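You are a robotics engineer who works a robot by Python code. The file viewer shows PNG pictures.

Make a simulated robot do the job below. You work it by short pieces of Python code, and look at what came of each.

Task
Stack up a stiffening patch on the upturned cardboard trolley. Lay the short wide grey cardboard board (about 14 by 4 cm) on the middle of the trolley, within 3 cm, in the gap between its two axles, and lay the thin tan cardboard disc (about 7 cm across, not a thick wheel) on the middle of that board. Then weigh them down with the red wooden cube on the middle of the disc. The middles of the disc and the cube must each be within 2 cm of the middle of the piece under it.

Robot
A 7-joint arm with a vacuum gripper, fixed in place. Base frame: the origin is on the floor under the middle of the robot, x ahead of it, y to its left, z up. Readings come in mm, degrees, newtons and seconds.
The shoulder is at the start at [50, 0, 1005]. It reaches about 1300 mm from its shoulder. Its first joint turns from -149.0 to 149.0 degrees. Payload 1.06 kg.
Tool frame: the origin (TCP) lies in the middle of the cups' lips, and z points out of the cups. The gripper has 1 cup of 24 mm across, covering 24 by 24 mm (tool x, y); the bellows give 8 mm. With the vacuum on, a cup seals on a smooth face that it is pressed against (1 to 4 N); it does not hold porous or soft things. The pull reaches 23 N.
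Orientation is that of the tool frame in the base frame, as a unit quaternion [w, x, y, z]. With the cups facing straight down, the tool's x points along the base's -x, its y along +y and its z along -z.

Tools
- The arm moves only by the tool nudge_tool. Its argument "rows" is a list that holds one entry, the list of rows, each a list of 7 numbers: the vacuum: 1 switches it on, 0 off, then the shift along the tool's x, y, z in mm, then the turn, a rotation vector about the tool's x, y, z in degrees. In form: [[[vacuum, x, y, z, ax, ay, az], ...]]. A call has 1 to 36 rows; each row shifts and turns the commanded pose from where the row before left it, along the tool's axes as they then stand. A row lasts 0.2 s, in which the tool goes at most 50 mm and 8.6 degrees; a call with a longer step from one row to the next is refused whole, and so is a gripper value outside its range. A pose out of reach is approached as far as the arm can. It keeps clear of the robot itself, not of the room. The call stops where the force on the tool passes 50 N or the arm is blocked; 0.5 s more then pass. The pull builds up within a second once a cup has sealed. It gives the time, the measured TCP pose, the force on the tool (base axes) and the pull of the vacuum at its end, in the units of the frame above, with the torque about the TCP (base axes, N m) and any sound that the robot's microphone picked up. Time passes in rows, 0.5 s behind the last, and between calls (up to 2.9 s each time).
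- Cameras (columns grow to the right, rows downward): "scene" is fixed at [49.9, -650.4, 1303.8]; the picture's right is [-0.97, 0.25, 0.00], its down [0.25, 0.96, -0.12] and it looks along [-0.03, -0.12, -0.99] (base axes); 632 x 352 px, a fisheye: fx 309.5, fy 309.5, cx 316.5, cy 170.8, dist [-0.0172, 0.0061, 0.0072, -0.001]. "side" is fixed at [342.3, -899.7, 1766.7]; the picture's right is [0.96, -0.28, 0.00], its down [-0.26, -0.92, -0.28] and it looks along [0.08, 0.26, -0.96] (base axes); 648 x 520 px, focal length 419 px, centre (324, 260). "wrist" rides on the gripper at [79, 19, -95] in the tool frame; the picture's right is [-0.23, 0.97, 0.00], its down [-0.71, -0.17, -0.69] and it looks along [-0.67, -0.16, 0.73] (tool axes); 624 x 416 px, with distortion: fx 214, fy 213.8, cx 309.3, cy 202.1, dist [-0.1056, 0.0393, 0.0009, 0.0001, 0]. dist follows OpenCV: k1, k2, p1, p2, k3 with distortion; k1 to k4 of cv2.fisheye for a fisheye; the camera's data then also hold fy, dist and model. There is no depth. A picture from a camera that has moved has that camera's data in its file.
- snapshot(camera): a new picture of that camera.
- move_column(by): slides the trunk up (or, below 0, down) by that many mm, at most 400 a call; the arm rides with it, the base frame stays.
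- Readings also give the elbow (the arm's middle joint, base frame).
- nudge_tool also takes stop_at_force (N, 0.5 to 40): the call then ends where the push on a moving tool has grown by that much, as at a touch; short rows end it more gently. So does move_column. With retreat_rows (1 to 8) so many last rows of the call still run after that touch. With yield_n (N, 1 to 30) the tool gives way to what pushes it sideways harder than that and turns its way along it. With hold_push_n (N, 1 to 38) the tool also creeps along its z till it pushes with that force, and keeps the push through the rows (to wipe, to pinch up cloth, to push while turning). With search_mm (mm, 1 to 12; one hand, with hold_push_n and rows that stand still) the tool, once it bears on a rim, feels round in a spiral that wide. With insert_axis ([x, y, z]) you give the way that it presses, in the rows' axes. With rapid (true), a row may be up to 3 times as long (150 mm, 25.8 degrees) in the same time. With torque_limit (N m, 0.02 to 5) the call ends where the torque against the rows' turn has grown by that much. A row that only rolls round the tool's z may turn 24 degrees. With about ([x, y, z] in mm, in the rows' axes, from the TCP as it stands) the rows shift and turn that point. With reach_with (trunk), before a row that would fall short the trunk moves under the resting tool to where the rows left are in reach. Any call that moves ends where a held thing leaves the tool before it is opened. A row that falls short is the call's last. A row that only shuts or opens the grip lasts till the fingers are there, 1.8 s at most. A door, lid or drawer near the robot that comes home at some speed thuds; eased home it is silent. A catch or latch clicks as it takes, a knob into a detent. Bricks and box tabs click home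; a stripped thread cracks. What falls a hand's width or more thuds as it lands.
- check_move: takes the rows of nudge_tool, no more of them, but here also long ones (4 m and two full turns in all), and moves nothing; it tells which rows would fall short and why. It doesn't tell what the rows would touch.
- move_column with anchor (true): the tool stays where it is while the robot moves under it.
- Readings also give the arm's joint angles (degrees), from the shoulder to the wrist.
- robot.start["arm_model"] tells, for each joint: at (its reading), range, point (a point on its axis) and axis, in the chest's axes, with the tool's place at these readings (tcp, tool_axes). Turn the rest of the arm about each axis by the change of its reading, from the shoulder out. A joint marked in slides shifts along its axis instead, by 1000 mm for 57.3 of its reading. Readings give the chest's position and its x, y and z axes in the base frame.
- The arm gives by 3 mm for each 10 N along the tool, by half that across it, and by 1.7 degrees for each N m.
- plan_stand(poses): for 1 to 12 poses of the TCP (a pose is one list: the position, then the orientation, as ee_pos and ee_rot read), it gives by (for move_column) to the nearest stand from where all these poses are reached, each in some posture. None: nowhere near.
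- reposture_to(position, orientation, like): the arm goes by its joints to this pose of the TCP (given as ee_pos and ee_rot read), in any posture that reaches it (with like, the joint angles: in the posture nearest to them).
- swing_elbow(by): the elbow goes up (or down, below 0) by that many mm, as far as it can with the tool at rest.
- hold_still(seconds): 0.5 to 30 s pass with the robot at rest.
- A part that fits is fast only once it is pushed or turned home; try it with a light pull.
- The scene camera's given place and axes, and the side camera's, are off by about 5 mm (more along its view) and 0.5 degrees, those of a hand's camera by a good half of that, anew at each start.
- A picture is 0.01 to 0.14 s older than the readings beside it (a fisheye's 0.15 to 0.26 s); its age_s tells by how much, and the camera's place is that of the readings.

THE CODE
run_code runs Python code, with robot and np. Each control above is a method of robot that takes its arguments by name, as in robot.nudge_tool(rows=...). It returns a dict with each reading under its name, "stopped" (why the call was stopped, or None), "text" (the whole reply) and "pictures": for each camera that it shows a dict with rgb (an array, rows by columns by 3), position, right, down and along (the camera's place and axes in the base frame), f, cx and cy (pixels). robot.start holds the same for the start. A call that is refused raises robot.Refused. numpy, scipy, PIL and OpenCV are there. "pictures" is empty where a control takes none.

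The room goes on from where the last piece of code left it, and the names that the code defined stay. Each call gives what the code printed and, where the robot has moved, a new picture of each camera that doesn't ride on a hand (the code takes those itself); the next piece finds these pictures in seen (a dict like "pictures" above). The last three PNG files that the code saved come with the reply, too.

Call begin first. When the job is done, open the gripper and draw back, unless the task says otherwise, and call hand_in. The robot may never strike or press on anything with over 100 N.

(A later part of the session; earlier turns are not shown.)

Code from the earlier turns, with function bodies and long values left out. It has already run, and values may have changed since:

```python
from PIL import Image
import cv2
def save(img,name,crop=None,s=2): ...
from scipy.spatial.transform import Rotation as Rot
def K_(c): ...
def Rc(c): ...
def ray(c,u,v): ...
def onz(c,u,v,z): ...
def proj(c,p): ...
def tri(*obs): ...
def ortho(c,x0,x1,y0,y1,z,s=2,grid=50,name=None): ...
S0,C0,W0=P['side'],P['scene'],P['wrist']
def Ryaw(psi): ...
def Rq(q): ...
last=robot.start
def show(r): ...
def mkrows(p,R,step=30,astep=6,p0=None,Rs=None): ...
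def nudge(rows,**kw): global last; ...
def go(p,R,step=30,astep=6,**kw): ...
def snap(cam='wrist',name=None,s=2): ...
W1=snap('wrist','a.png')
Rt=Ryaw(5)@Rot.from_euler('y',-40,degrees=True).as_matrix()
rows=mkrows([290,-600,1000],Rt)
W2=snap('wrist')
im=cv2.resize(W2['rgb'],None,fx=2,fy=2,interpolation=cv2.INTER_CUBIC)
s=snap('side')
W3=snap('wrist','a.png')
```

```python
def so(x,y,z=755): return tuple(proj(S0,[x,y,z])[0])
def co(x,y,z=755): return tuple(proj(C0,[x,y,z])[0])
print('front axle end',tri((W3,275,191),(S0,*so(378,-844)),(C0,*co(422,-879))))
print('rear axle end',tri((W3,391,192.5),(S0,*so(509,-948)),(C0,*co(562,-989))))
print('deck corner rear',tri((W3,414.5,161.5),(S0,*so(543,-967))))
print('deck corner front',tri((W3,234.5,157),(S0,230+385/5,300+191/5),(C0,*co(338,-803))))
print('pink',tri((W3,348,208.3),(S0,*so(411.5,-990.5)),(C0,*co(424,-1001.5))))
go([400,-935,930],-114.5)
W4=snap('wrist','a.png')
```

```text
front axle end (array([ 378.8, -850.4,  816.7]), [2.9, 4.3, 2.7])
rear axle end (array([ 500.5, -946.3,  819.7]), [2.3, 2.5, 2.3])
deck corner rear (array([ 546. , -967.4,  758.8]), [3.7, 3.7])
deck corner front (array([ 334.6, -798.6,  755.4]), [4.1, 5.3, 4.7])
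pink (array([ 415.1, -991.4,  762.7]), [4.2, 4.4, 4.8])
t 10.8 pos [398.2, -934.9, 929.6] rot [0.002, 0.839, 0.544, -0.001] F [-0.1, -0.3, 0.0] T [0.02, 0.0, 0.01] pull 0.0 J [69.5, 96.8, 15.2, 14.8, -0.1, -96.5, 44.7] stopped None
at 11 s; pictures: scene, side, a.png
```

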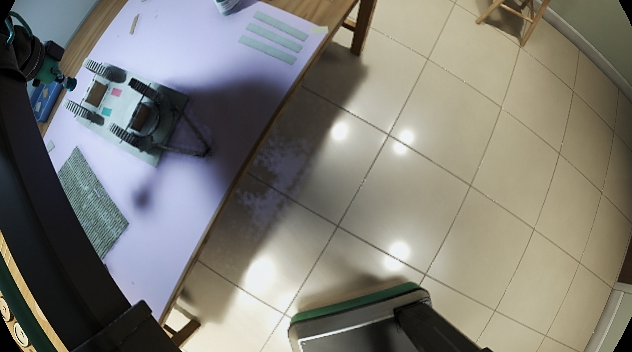

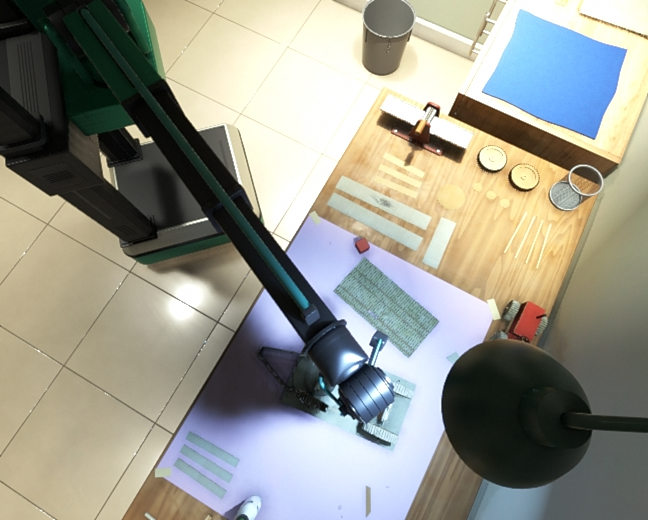

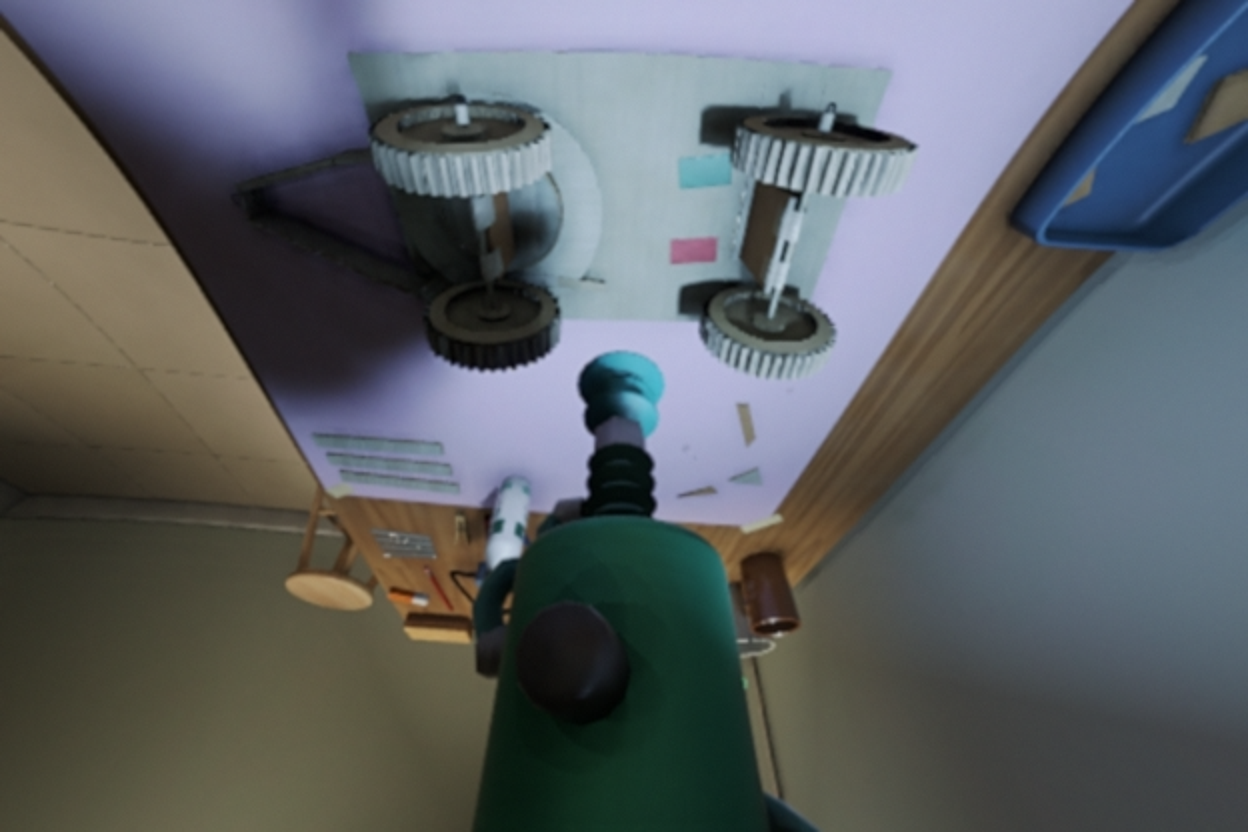

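```python
go([375,-965,900],-114.5)
W5=snap('wrist','a.png')
go([425,-905,900],-114.5)
W6=snap('wrist','b.png')
for nm,u in [('deckR',((W3,414.5,161.5),(W4,445,35.5))),('deckF',((W3,234.5,157),(W4,174.5,27))),('pink',((W3,348,208.3),(W4,346.8,125.3))),('axF',((W3,275,191),(W4,230,51.5))),('axR',((W3,391,192.5),(W4,416,54)))]:
    print(nm,tri(*u))
ortho(W4,220,620,-1100,-780,757,s=3,name='c.png');
```

```text
t 11.7 pos [376.1, -965.3, 900.4] rot [-0.001, 0.842, 0.539, 0.001] F [0.0, 0.6, -0.3] T [-0.01, -0.01, 0.0] pull 0.0 J [71.3, 95.0, 15.7, 15.4, 0.1, -95.1, 43.3] stopped None
t 12.7 pos [425.8, -905.2, 899.5] rot [0.0, 0.841, 0.54, 0.001] F [-0.1, 0.0, 0.4] T [-0.01, -0.02, -0.02] pull 0.0 J [67.5, 95.1, 14.6, 14.3, 0.0, -95.2, 47.2] stopped None
deckR (array([ 549.6, -966.6,  761.5]), [0.2, 0.2])
deckF (array([ 339.6, -795.5,  757.8]), [1.1, 1.1])
pink (array([ 418.8, -988.8,  761.3]), [0.6, 0.6])
axF (array([ 384.7, -849.2,  819.4]), [0.6, 0.6])
axR (array([ 503.5, -942. ,  823.3]), [0.5, 0.5])
at 13 s; pictures: scene, side, a.png, b.png, c.png
```

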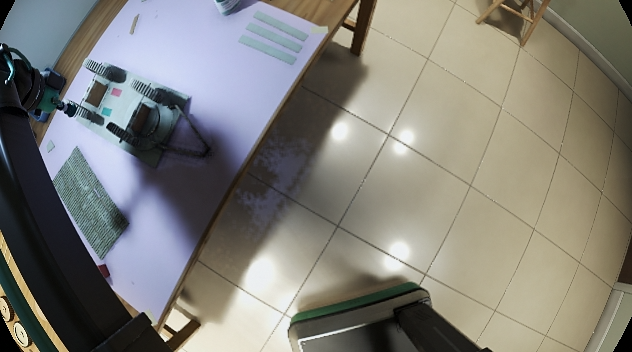

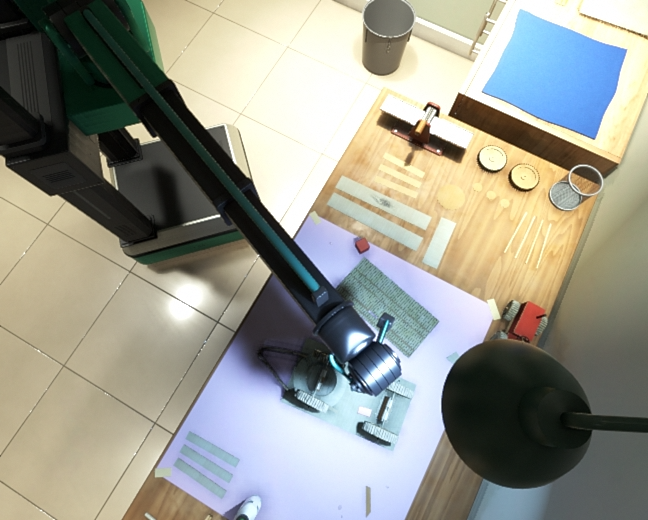

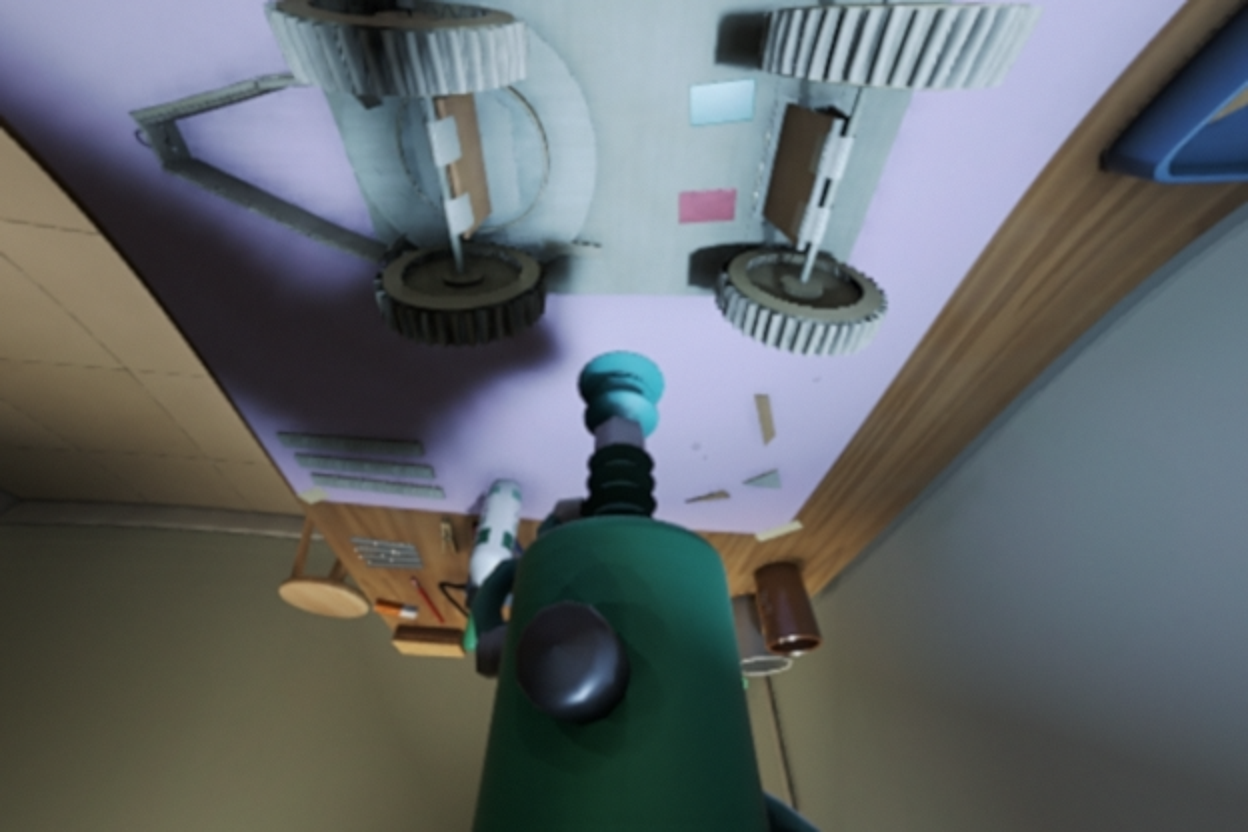

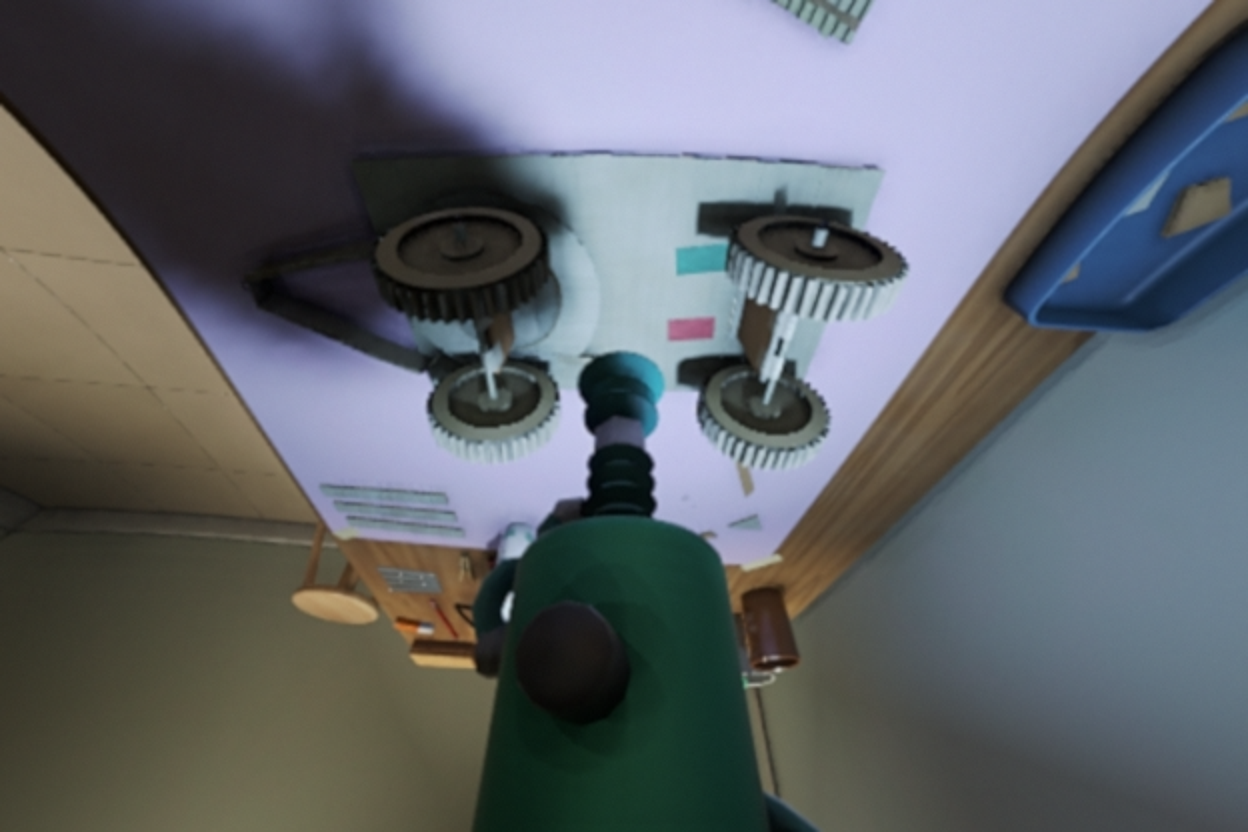

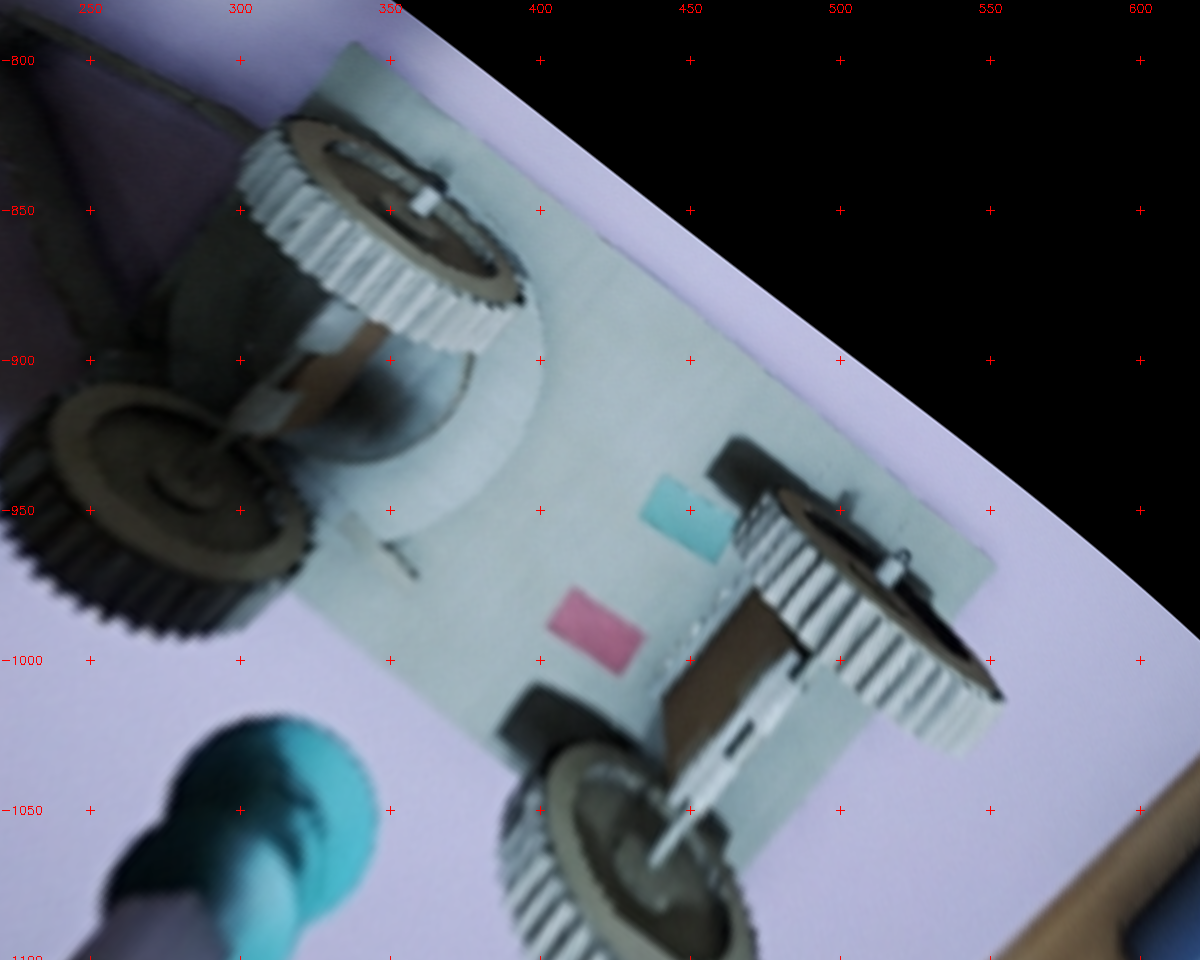

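```python
go([400,-945,915],-114.5)
views=[]
for psi,p in [(-160,[410,-950,915]),(-70,[405,-955,915]),(-25,[410,-955,915]),(20,[410,-950,915]),(65.5,[405,-935,915])]:
    go(p,psi,astep=8)
    c=snap('wrist'); views.append((c,np.array(last['ee_pos']),Rq(last['ee_rot'])))
Image.fromarray(np.vstack([np.hstack([views[0][0]['rgb'],views[1][0]['rgb']]),np.hstack([views[2][0]['rgb'],views[3][0]['rgb']])])).save('a.png')
save(views[4][0]['rgb'],'b.png')
```

```text
t 13.5 pos [398.4, -944.5, 917.3] rot [0.002, 0.839, 0.544, -0.001] F [-0.3, 0.5, -0.6] T [-0.04, -0.02, 0.02] pull 0.2 J [69.7, 95.9, 15.4, 15.0, -0.2, -95.6, 44.4] stopped None
t 15.1 pos [411.4, -950.9, 914.4] rot [0.001, 0.985, 0.171, -0.002] F [0.6, 0.1, 0.0] T [-0.01, 0.0, 0.0] pull 0.1 J [69.1, 95.7, 15.7, 15.3, -0.3, -95.8, 91.2] stopped None
t 17.8 pos [404.4, -955.1, 914.7] rot [-0.001, 0.572, 0.82, 0.002] F [0.5, 0.5, 0.5] T [0.03, -0.01, 0.01] pull 0.0 J [69.6, 95.7, 15.8, 15.4, 0.2, -96.0, 0.2] stopped None
t 19.4 pos [410.1, -954.1, 913.9] rot [-0.001, 0.216, 0.976, 0.0] F [-1.2, -1.5, -0.2] T [-0.03, 0.0, 0.02] pull 0.1 J [69.3, 95.7, 15.8, 15.5, -0.1, -95.8, -44.4] stopped None
t 21.1 pos [410.5, -950.7, 915.3] rot [0.003, -0.174, 0.985, -0.002] F [-0.2, 0.5, -0.7] T [-0.01, -0.01, -0.02] pull 0.0 J [69.3, 95.8, 15.6, 15.3, 0.3, -95.6, -89.3] stopped None
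t 22.7 pos [404.8, -934.9, 915.1] rot [0.001, -0.542, 0.841, 0.004] F [0.6, -0.6, 0.1] T [-0.01, -0.01, 0.02] pull 0.1 J [69.2, 95.9, 15.2, 14.9, -0.1, -96.2, -134.8] stopped None
at 23 s; pictures: scene, side, a.png, b.png
```

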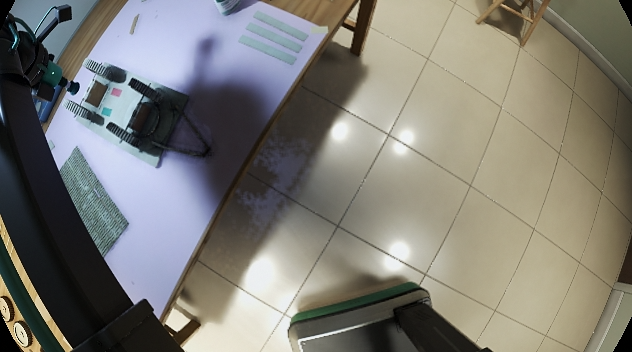

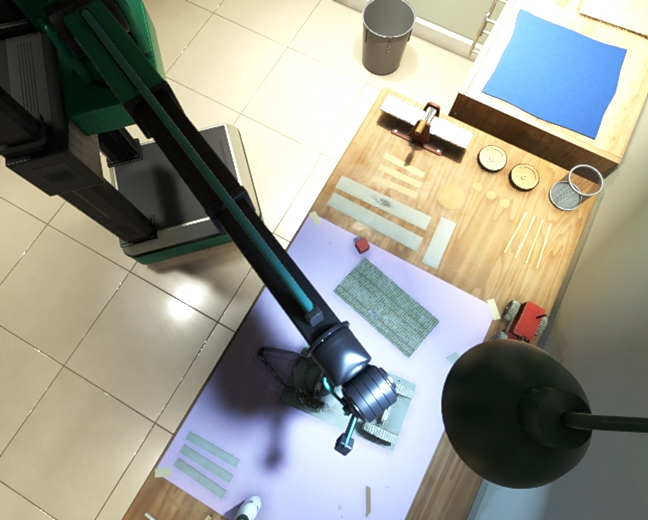

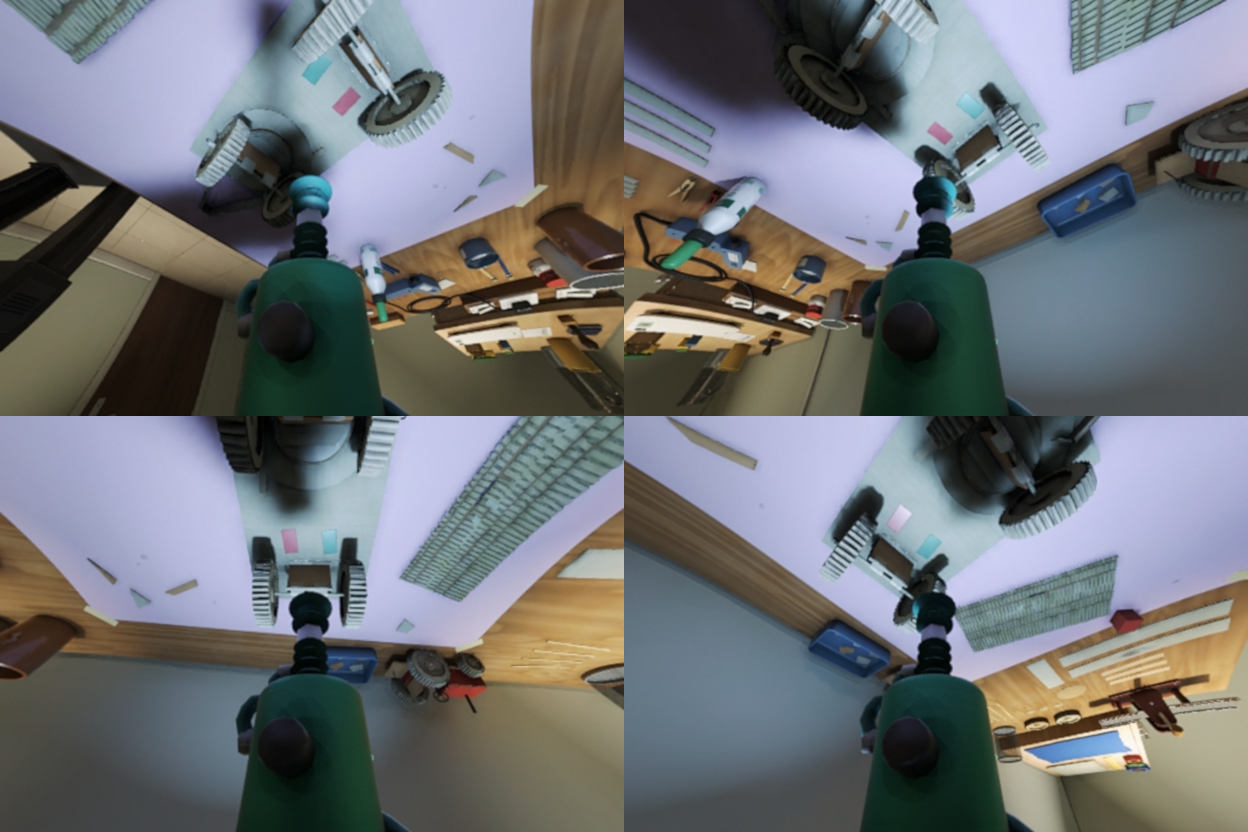

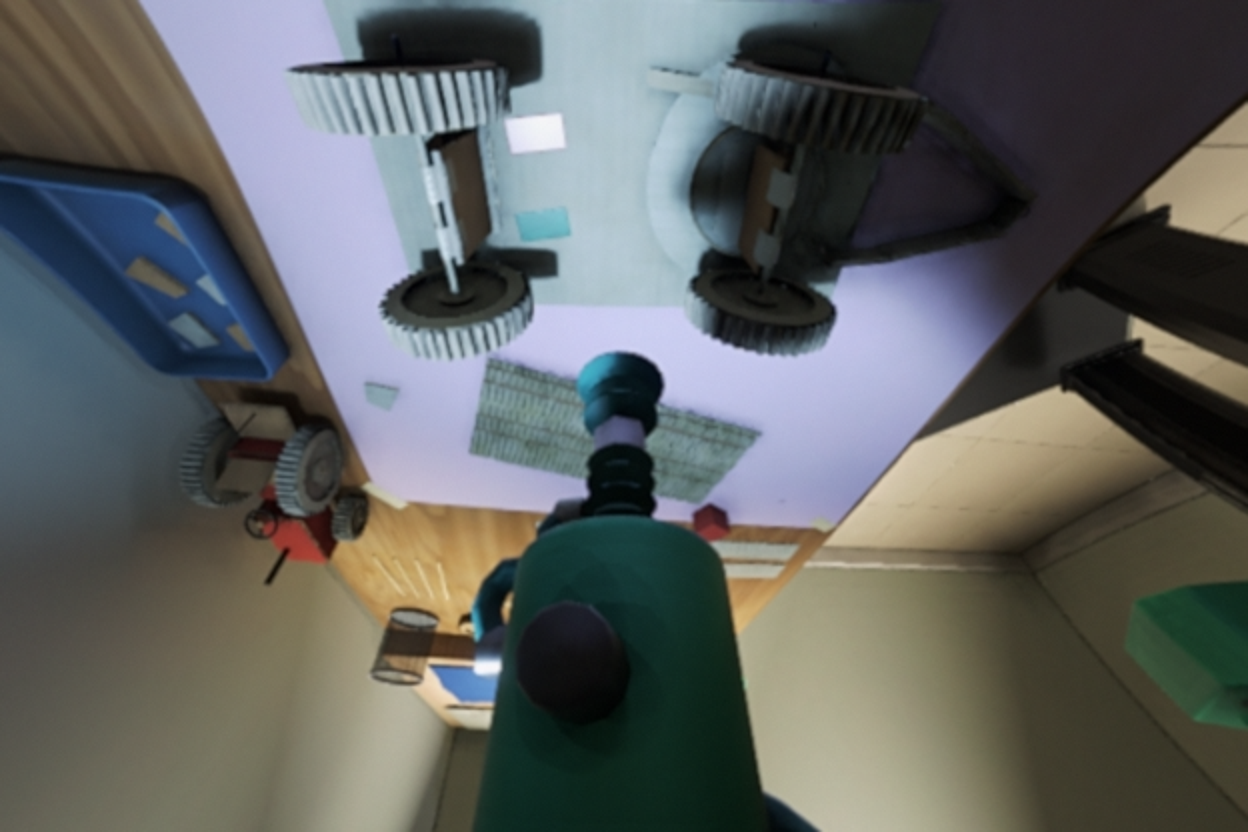

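```python
from scipy.optimize import least_squares
V=[W3,W4,W5,W6]+[v[0] for v in views]
def cent(c,p,r=22):
    u,v=proj(c,p)[0]; u=int(round(u));v=int(round(v))
    im=cv2.cvtColor(c['rgb'],cv2.COLOR_RGB2LAB).astype(float)
    y0=max(0,v-r);x0=max(0,u-r)
    sub=im[y0:v+r+1,x0:u+r+1]
    ref=im[v-1:v+2,u-1:u+2].mean((0,1))
    w=np.array([0.25,1,1])
    d=np.linalg.norm((sub-ref)*w,axis=2)
    bg=np.median(d)
    m=(d<bg*0.5).astype(np.uint8)
    n,l,st,ce=cv2.connectedComponentsWithStats(m,connectivity=4)
    k=l[v-y0,u-x0]
    return ce[k]+[x0,y0],st[k,4]
obs=[]
tiles=[]
for i,c in enumerate(V):
    for j,p in enumerate([[417,-989,760],[447,-952,760]]):
        uv,a=cent(c,p); print(i,j,uv.round(1),a,proj(c,p)[0].round(1))
        obs.append((i,j,uv))
        t=cv2.getRectSubPix(c['rgb'],(41,41),tuple(map(float,uv))); t=cv2.resize(t,None,fx=5,fy=5,interpolation=cv2.INTER_CUBIC); cv2.drawMarker(t,(102,102),(255,0,0),0,10,1); tiles.append(t)
Image.fromarray(np.vstack([np.hstack(tiles[k:k+6]) for k in (0,6,12)])).save('a.png')
```

```text
0 0 [347.9 208. ] 96 [347.5 208.3]
0 1 [352.2 187. ] 143 [351.3 187.6]
1 0 [346.2 124.9] 269 [345.  125.8]
1 1 [352.2  85.5] 387 [350.2  86.7]
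2 0 [353.3 102.5] 418 [352.4 103.2]
2 1 [359.7  49.3] 428 [359.3  52.1]
3 0 [345.1 164.1] 229 [343.6 163.6]
3 1 [350.1 129.1] 333 [348.5 128.7]
4 0 [346.2 101.2] 384 [343.8 102.5]
4 1 [316.4  69.4] 434 [314.3  69.2]
5 0 [315.7 133. ] 284 [314.4 134.4]
5 1 [346.9 107.3] 328 [344.7 107.6]
6 0 [289.5 124.9] 315 [291.  125.9]
6 1 [329.7 127.4] 291 [330.5 126.3]
7 0 [275.  101.6] 295 [276.3 104.5]
7 1 [304.4 131.1] 305 [305.9 132. ]
8 0 [268.5  65.7] 422 [268.8  71.9]
8 1 [270.9 112.3] 364 [272.7 116.4]
at 23 s; pictures: a.png
```

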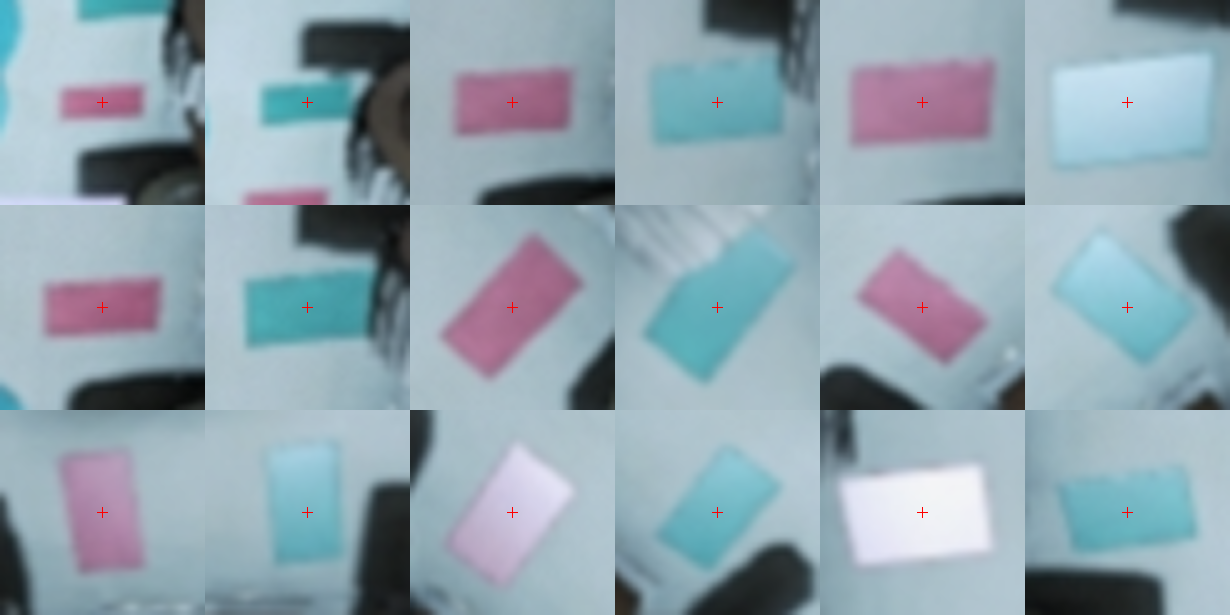

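```python
def corr(c,x):
    R=Rc(c); d=dict(c)
    d['position']=np.array(c['position'])+R@x[:3]
    R2=R@Rot.from_rotvec(np.radians(x[3:6])).as_matrix()
    d['right'],d['down'],d['along']=R2.T
    return d
ob=[o for o in obs if (o[0],o[1]) not in [(0,1),(3,1),(4,1),(2,1),(5,1)]]
# grey scrap centre, mat corner
ob+=[(0,2,np.array([400.7,127.5])),(3,2,np.array([423.3,21])),(4,2,np.array([78,64.5])),(5,2,np.array([449.5,73])),(6,2,np.array([461,185.5])),(8,2,np.array([244.5,179]))]
def res(z):
    x=z[:6];pts=z[6:].reshape(-1,3)
    r=[(proj(corr(V[i],x),pts[j])[0]-uv)/0.8 for i,j,uv in ob]
    return np.concatenate(r+[x[:3]/3,x[3:6]/0.3])
z0=np.r_[np.zeros(6),417,-989,760,447,-952,760,550,-905,752]
sol=least_squares(res,z0,loss='soft_l1')
print(sol.x.round(2)); print((sol.fun[:-6]*0.8).round(1))
XC=sol.x[:6]
# cup check
c=corr(views[4][0],XC); p,R=views[4][1],views[4][2]
for cc in (views[4][0],c):
    ring=np.array([p+R@np.array([12*np.cos(a),12*np.sin(a),0]) for a in np.linspace(0,6.283,60)])
    uv=proj(cc,ring); print(uv.min(0),uv.max(0))
save(views[4][0]['rgb'],'a.png',(270,160,350,240),10)
```

```text
[ 2.1500e+00 -6.4000e-01 -7.1000e-01  2.8000e-01 -6.9000e-01  2.0000e-02
  4.1669e+02 -9.9363e+02  7.4492e+02  4.5060e+02 -9.5567e+02  7.4419e+02
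  5.4258e+02 -8.9765e+02  7.7110e+02]
[ 1.100e+00 -2.500e+00 -1.000e-01  7.000e-01  8.000e-01  2.000e-01
 -6.000e-01  1.600e+00 -3.000e-01 -2.600e+00  4.000e-01 -4.000e-01
 -1.300e+00  1.400e+00  3.000e-01 -0.000e+00 -0.000e+00 -7.000e-01
 -2.000e-01  1.000e-01 -5.000e-01 -3.000e-01  3.000e-01  2.100e+00
  2.000e-01  9.000e-01 -6.300e+00  6.300e+00 -9.500e+00  6.000e-01
  1.719e+02 -1.656e+02  9.000e-01 -6.000e-01 -5.340e+01 -2.290e+01
  7.700e+00  1.170e+01]
[291.46663297 179.43705984] [332.74567407 210.46325654]
[290.50153482 181.79346119] [331.53318491 212.49431376]
at 23 s; pictures: a.png
```

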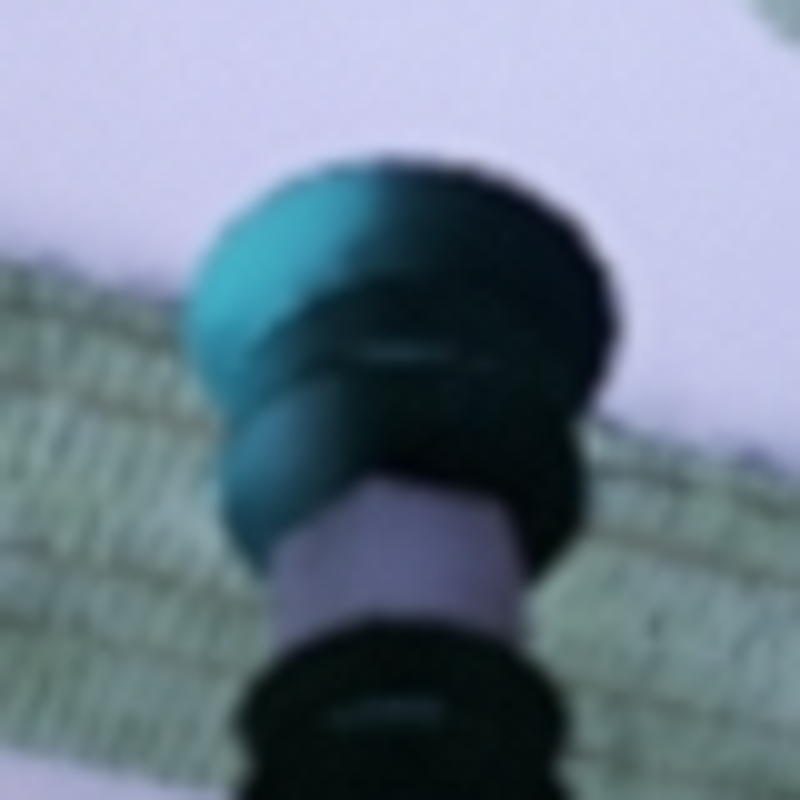

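```python
ob=[o for o in obs if (o[0],o[1]) not in [(0,1),(3,1),(4,1),(2,1),(5,1)]]
ob+=[(0,2,np.array([400.7,127.3])),(3,2,np.array([423.3,21])),(5,2,np.array([449.5,73])),(6,2,np.array([401,161])),(8,2,np.array([244.5,179]))]
ob+=[(0,3,np.array([414.3,161.3])),(1,3,np.array([444.7,35.2])),(3,3,np.array([442,85.2]))]
ob+=[(0,4,np.array([234.3,157])),(1,4,np.array([174.2,26.7])),(3,4,np.array([177,80]))]
ring=np.array([p+R@np.array([12.5*np.cos(a),12.5*np.sin(a),0]) for a in np.linspace(0,6.283,120)])
def res(z):
    x=z[:6];pts=z[6:].reshape(-1,3)
    r=[(proj(corr(V[i],x),pts[j])[0]-uv)/0.8 for i,j,uv in ob]
    uv=proj(corr(views[4][0],x),ring)
    r.append(np.array([(uv[:,0].min()+uv[:,0].max())/2-309.8,uv[:,1].min()-175.3])/0.7)
    return np.concatenate(r+[x[:3]/3,x[3:6]/0.3])
z0=np.r_[np.zeros(6),417,-989,760,447,-952,760,550,-905,752,549,-966,760,339,-795,758]
sol=least_squares(res,z0,loss='soft_l1')
np.set_printoptions(suppress=True,linewidth=160)
print(sol.x[:6].round(2)); print(sol.x[6:].reshape(-1,3).round(1)); print((sol.fun[:-6]*0.8).round(1))
XC=sol.x[:6]
```

```text
[ 1.99  0.13  0.66 -0.81 -0.48 -0.27]
[[ 416.1 -990.3  765. ]
 [ 447.  -954.4  766.2]
 [ 549.7 -906.8  760. ]
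 [ 545.7 -969.1  763. ]
 [ 337.  -798.8  761. ]]
[ 0.6  0.1  0.1  0.3  0.9  0.4  0.5 -0.1 -0.5 -0.4 -0.1 -0.1 -1.6  0.6  0.2 -0.9  0.1 -1.3 -0.2 -0.5 -0.1 -0.5 -0.6  1.2 -0.2  0.8 -0.6  0.4  0.3 -3.4 -0.7
  2.2 -0.3 -0.2  0.4  0.5  0.2  0.4  0.5  0.4 -0.8 -0.9  0.1  0.4  0.9  0.5 -1.4 -1.5  0.8 -0. ]
at 23 s; pictures: none, as the robot has not moved
```

```python
def ortho2(c,O,ang,u0,u1,v0,v1,z,s=3,grid=20,name=None,gain=1.0):
    a=np.radians(ang);eu=np.array([np.cos(a),np.sin(a)]);ev=np.array([-np.sin(a),np.cos(a)])
    U,Vv=np.meshgrid(np.arange(u0,u1,1/s),np.arange(v1,v0,-1/s))
    XY=np.array(O[:2])+U.reshape(-1,1)*eu+Vv.reshape(-1,1)*ev
    uv=proj(c,np.c_[XY,np.full(len(XY),z)]).astype(np.float32)
    im=cv2.remap(c['rgb'],uv[:,0].reshape(U.shape),uv[:,1].reshape(U.shape),cv2.INTER_CUBIC)
    im=np.clip(im.astype(float)*gain,0,255).astype(np.uint8)
    if grid:
        for x in range(int(np.ceil(u0/grid))*grid,int(u1),grid):
            for y in range(int(np.ceil(v0/grid))*grid,int(v1),grid):
                cv2.drawMarker(im,(int((x-u0)*s),int((v1-y)*s)),(255,0,0),cv2.MARKER_CROSS,5 if (x or y) else 14,1)
            cv2.putText(im,str(x),(int((x-u0)*s)-10,12),0,0.35,(255,255,0),1)
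        for y in range(int(np.ceil(v0/grid))*grid,int(v1),grid):
            cv2.putText(im,str(y),(0,int((v1-y)*s)+4),0,0.35,(255,255,0),1)
    if name: Image.fromarray(im).save(name)
    return im
VC=[corr(c,XC) for c in V]
TA=np.degrees(np.arctan2(-969.1+798.8,545.7-337)); print(TA)
TO=np.array([394.,-942.])
ims=[ortho2(VC[i],TO,TA,-160,160,-100,100,764,s=3.5) for i in (1,8,2,6)]
Image.fromarray(np.vstack(ims[:2])).save('a.png');Image.fromarray(np.vstack(ims[2:])).save('b.png')
ortho2(S0,TO,TA,-260,160,-100,100,764,s=3,name='c.png');
```

```text
-39.21457697673028
at 23 s; pictures: a.png, b.png, c.png
```

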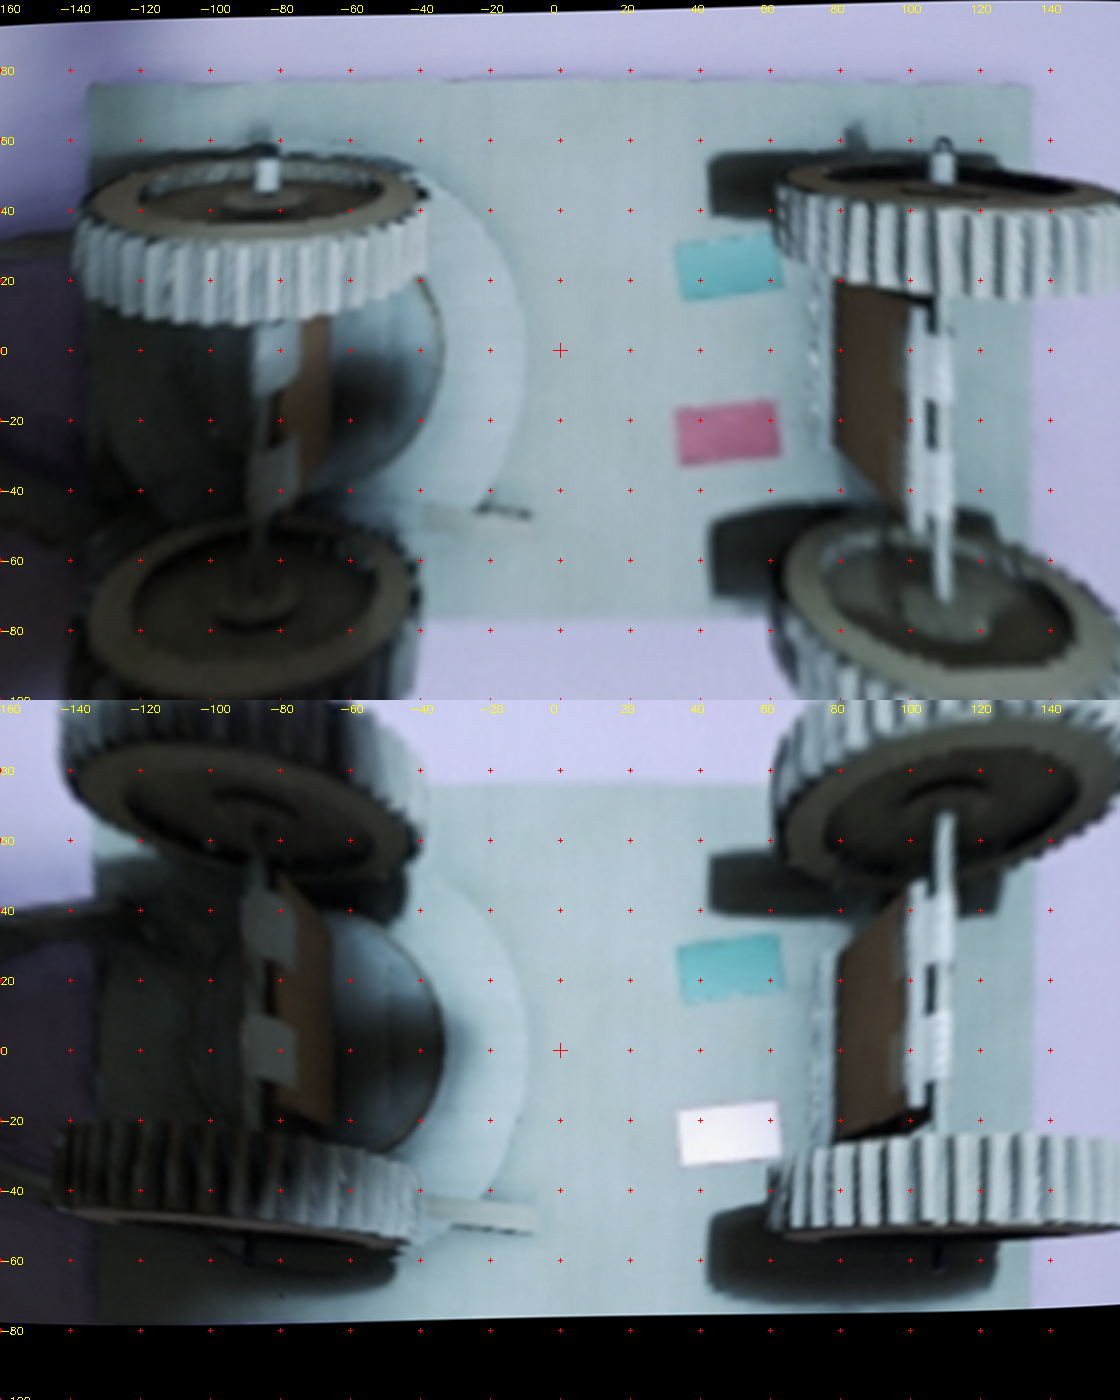

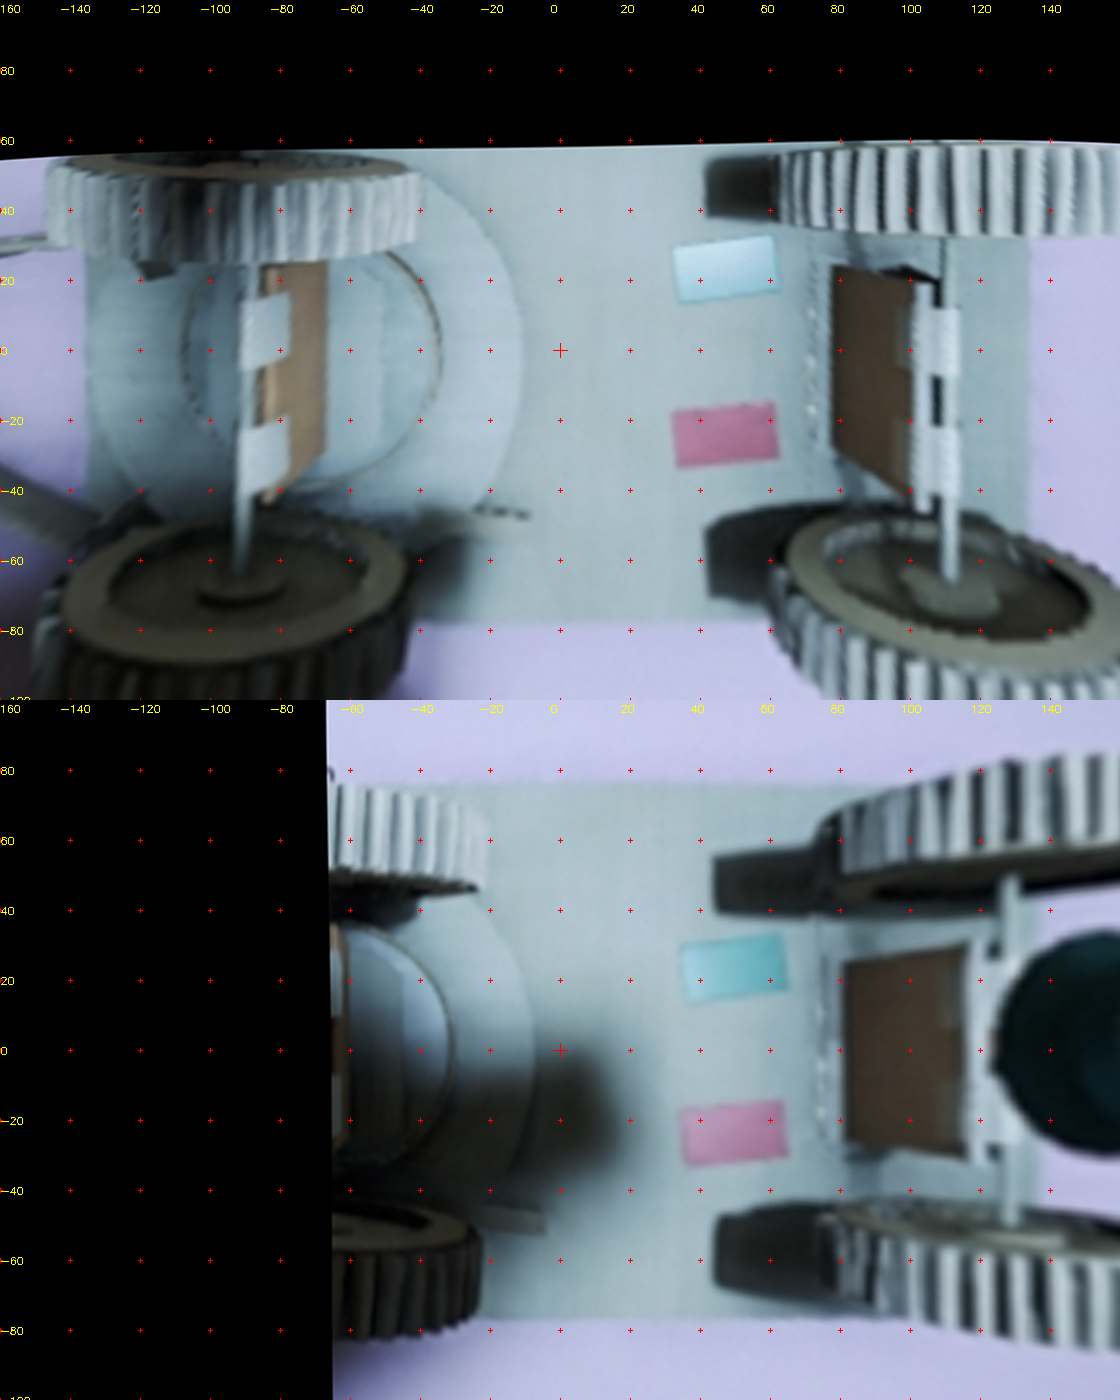

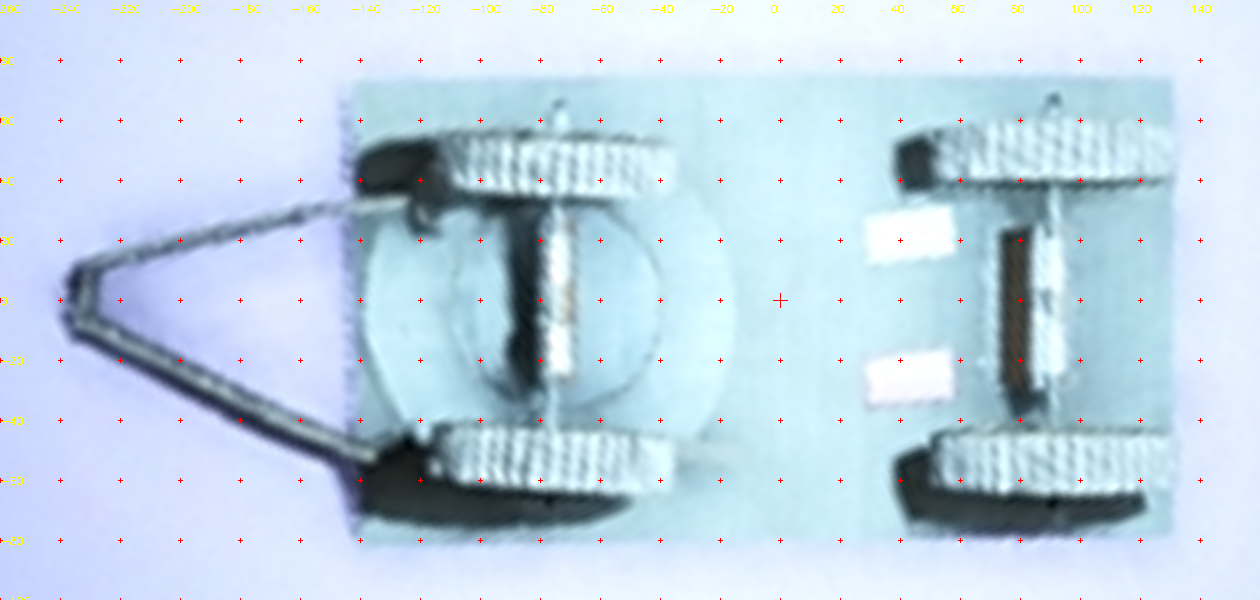

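```python
go([520,-820,930],-30,astep=8)
go([720,-660,900],-126,astep=8)
def wsnap(name=None):
    c=corr(snap('wrist',name),XC); c['tp']=np.array(last['ee_pos']); c['tR']=Rq(last['ee_rot']); return c
B1=wsnap('a.png')
go([770,-590,880],-126)
B2=wsnap('b.png')
Image.fromarray(np.hstack([ortho(B1,640,860,-760,-490,755,s=3),ortho(B2,640,860,-760,-490,755,s=3)])).save('c.png')
```

```text
t 25.5 pos [519.5, -821.1, 930.1] rot [0.004, 0.263, 0.965, -0.001] F [-0.2, -0.3, -0.4] T [-0.02, -0.03, 0.0] pull 0.1 J [60.2, 97.1, 13.6, 13.4, 0.2, -96.7, -29.8] stopped None
t 28.4 pos [719.7, -657.6, 897.6] rot [-0.001, 0.89, 0.456, -0.005] F [0.3, 0.4, 0.2] T [-0.01, 0.02, 0.0] pull 0.1 J [44.4, 95.2, 13.4, 13.2, -0.5, -95.6, 81.4] stopped None
t 29.4 pos [769.8, -589.7, 882.0] rot [0.002, 0.89, 0.456, 0.003] F [0.2, 0.3, -0.3] T [-0.02, 0.04, -0.01] pull 0.1 J [39.4, 94.3, 13.1, 12.9, 0.3, -94.0, 86.5] stopped None
at 29 s; pictures: scene, side, a.png, b.png, c.png
```

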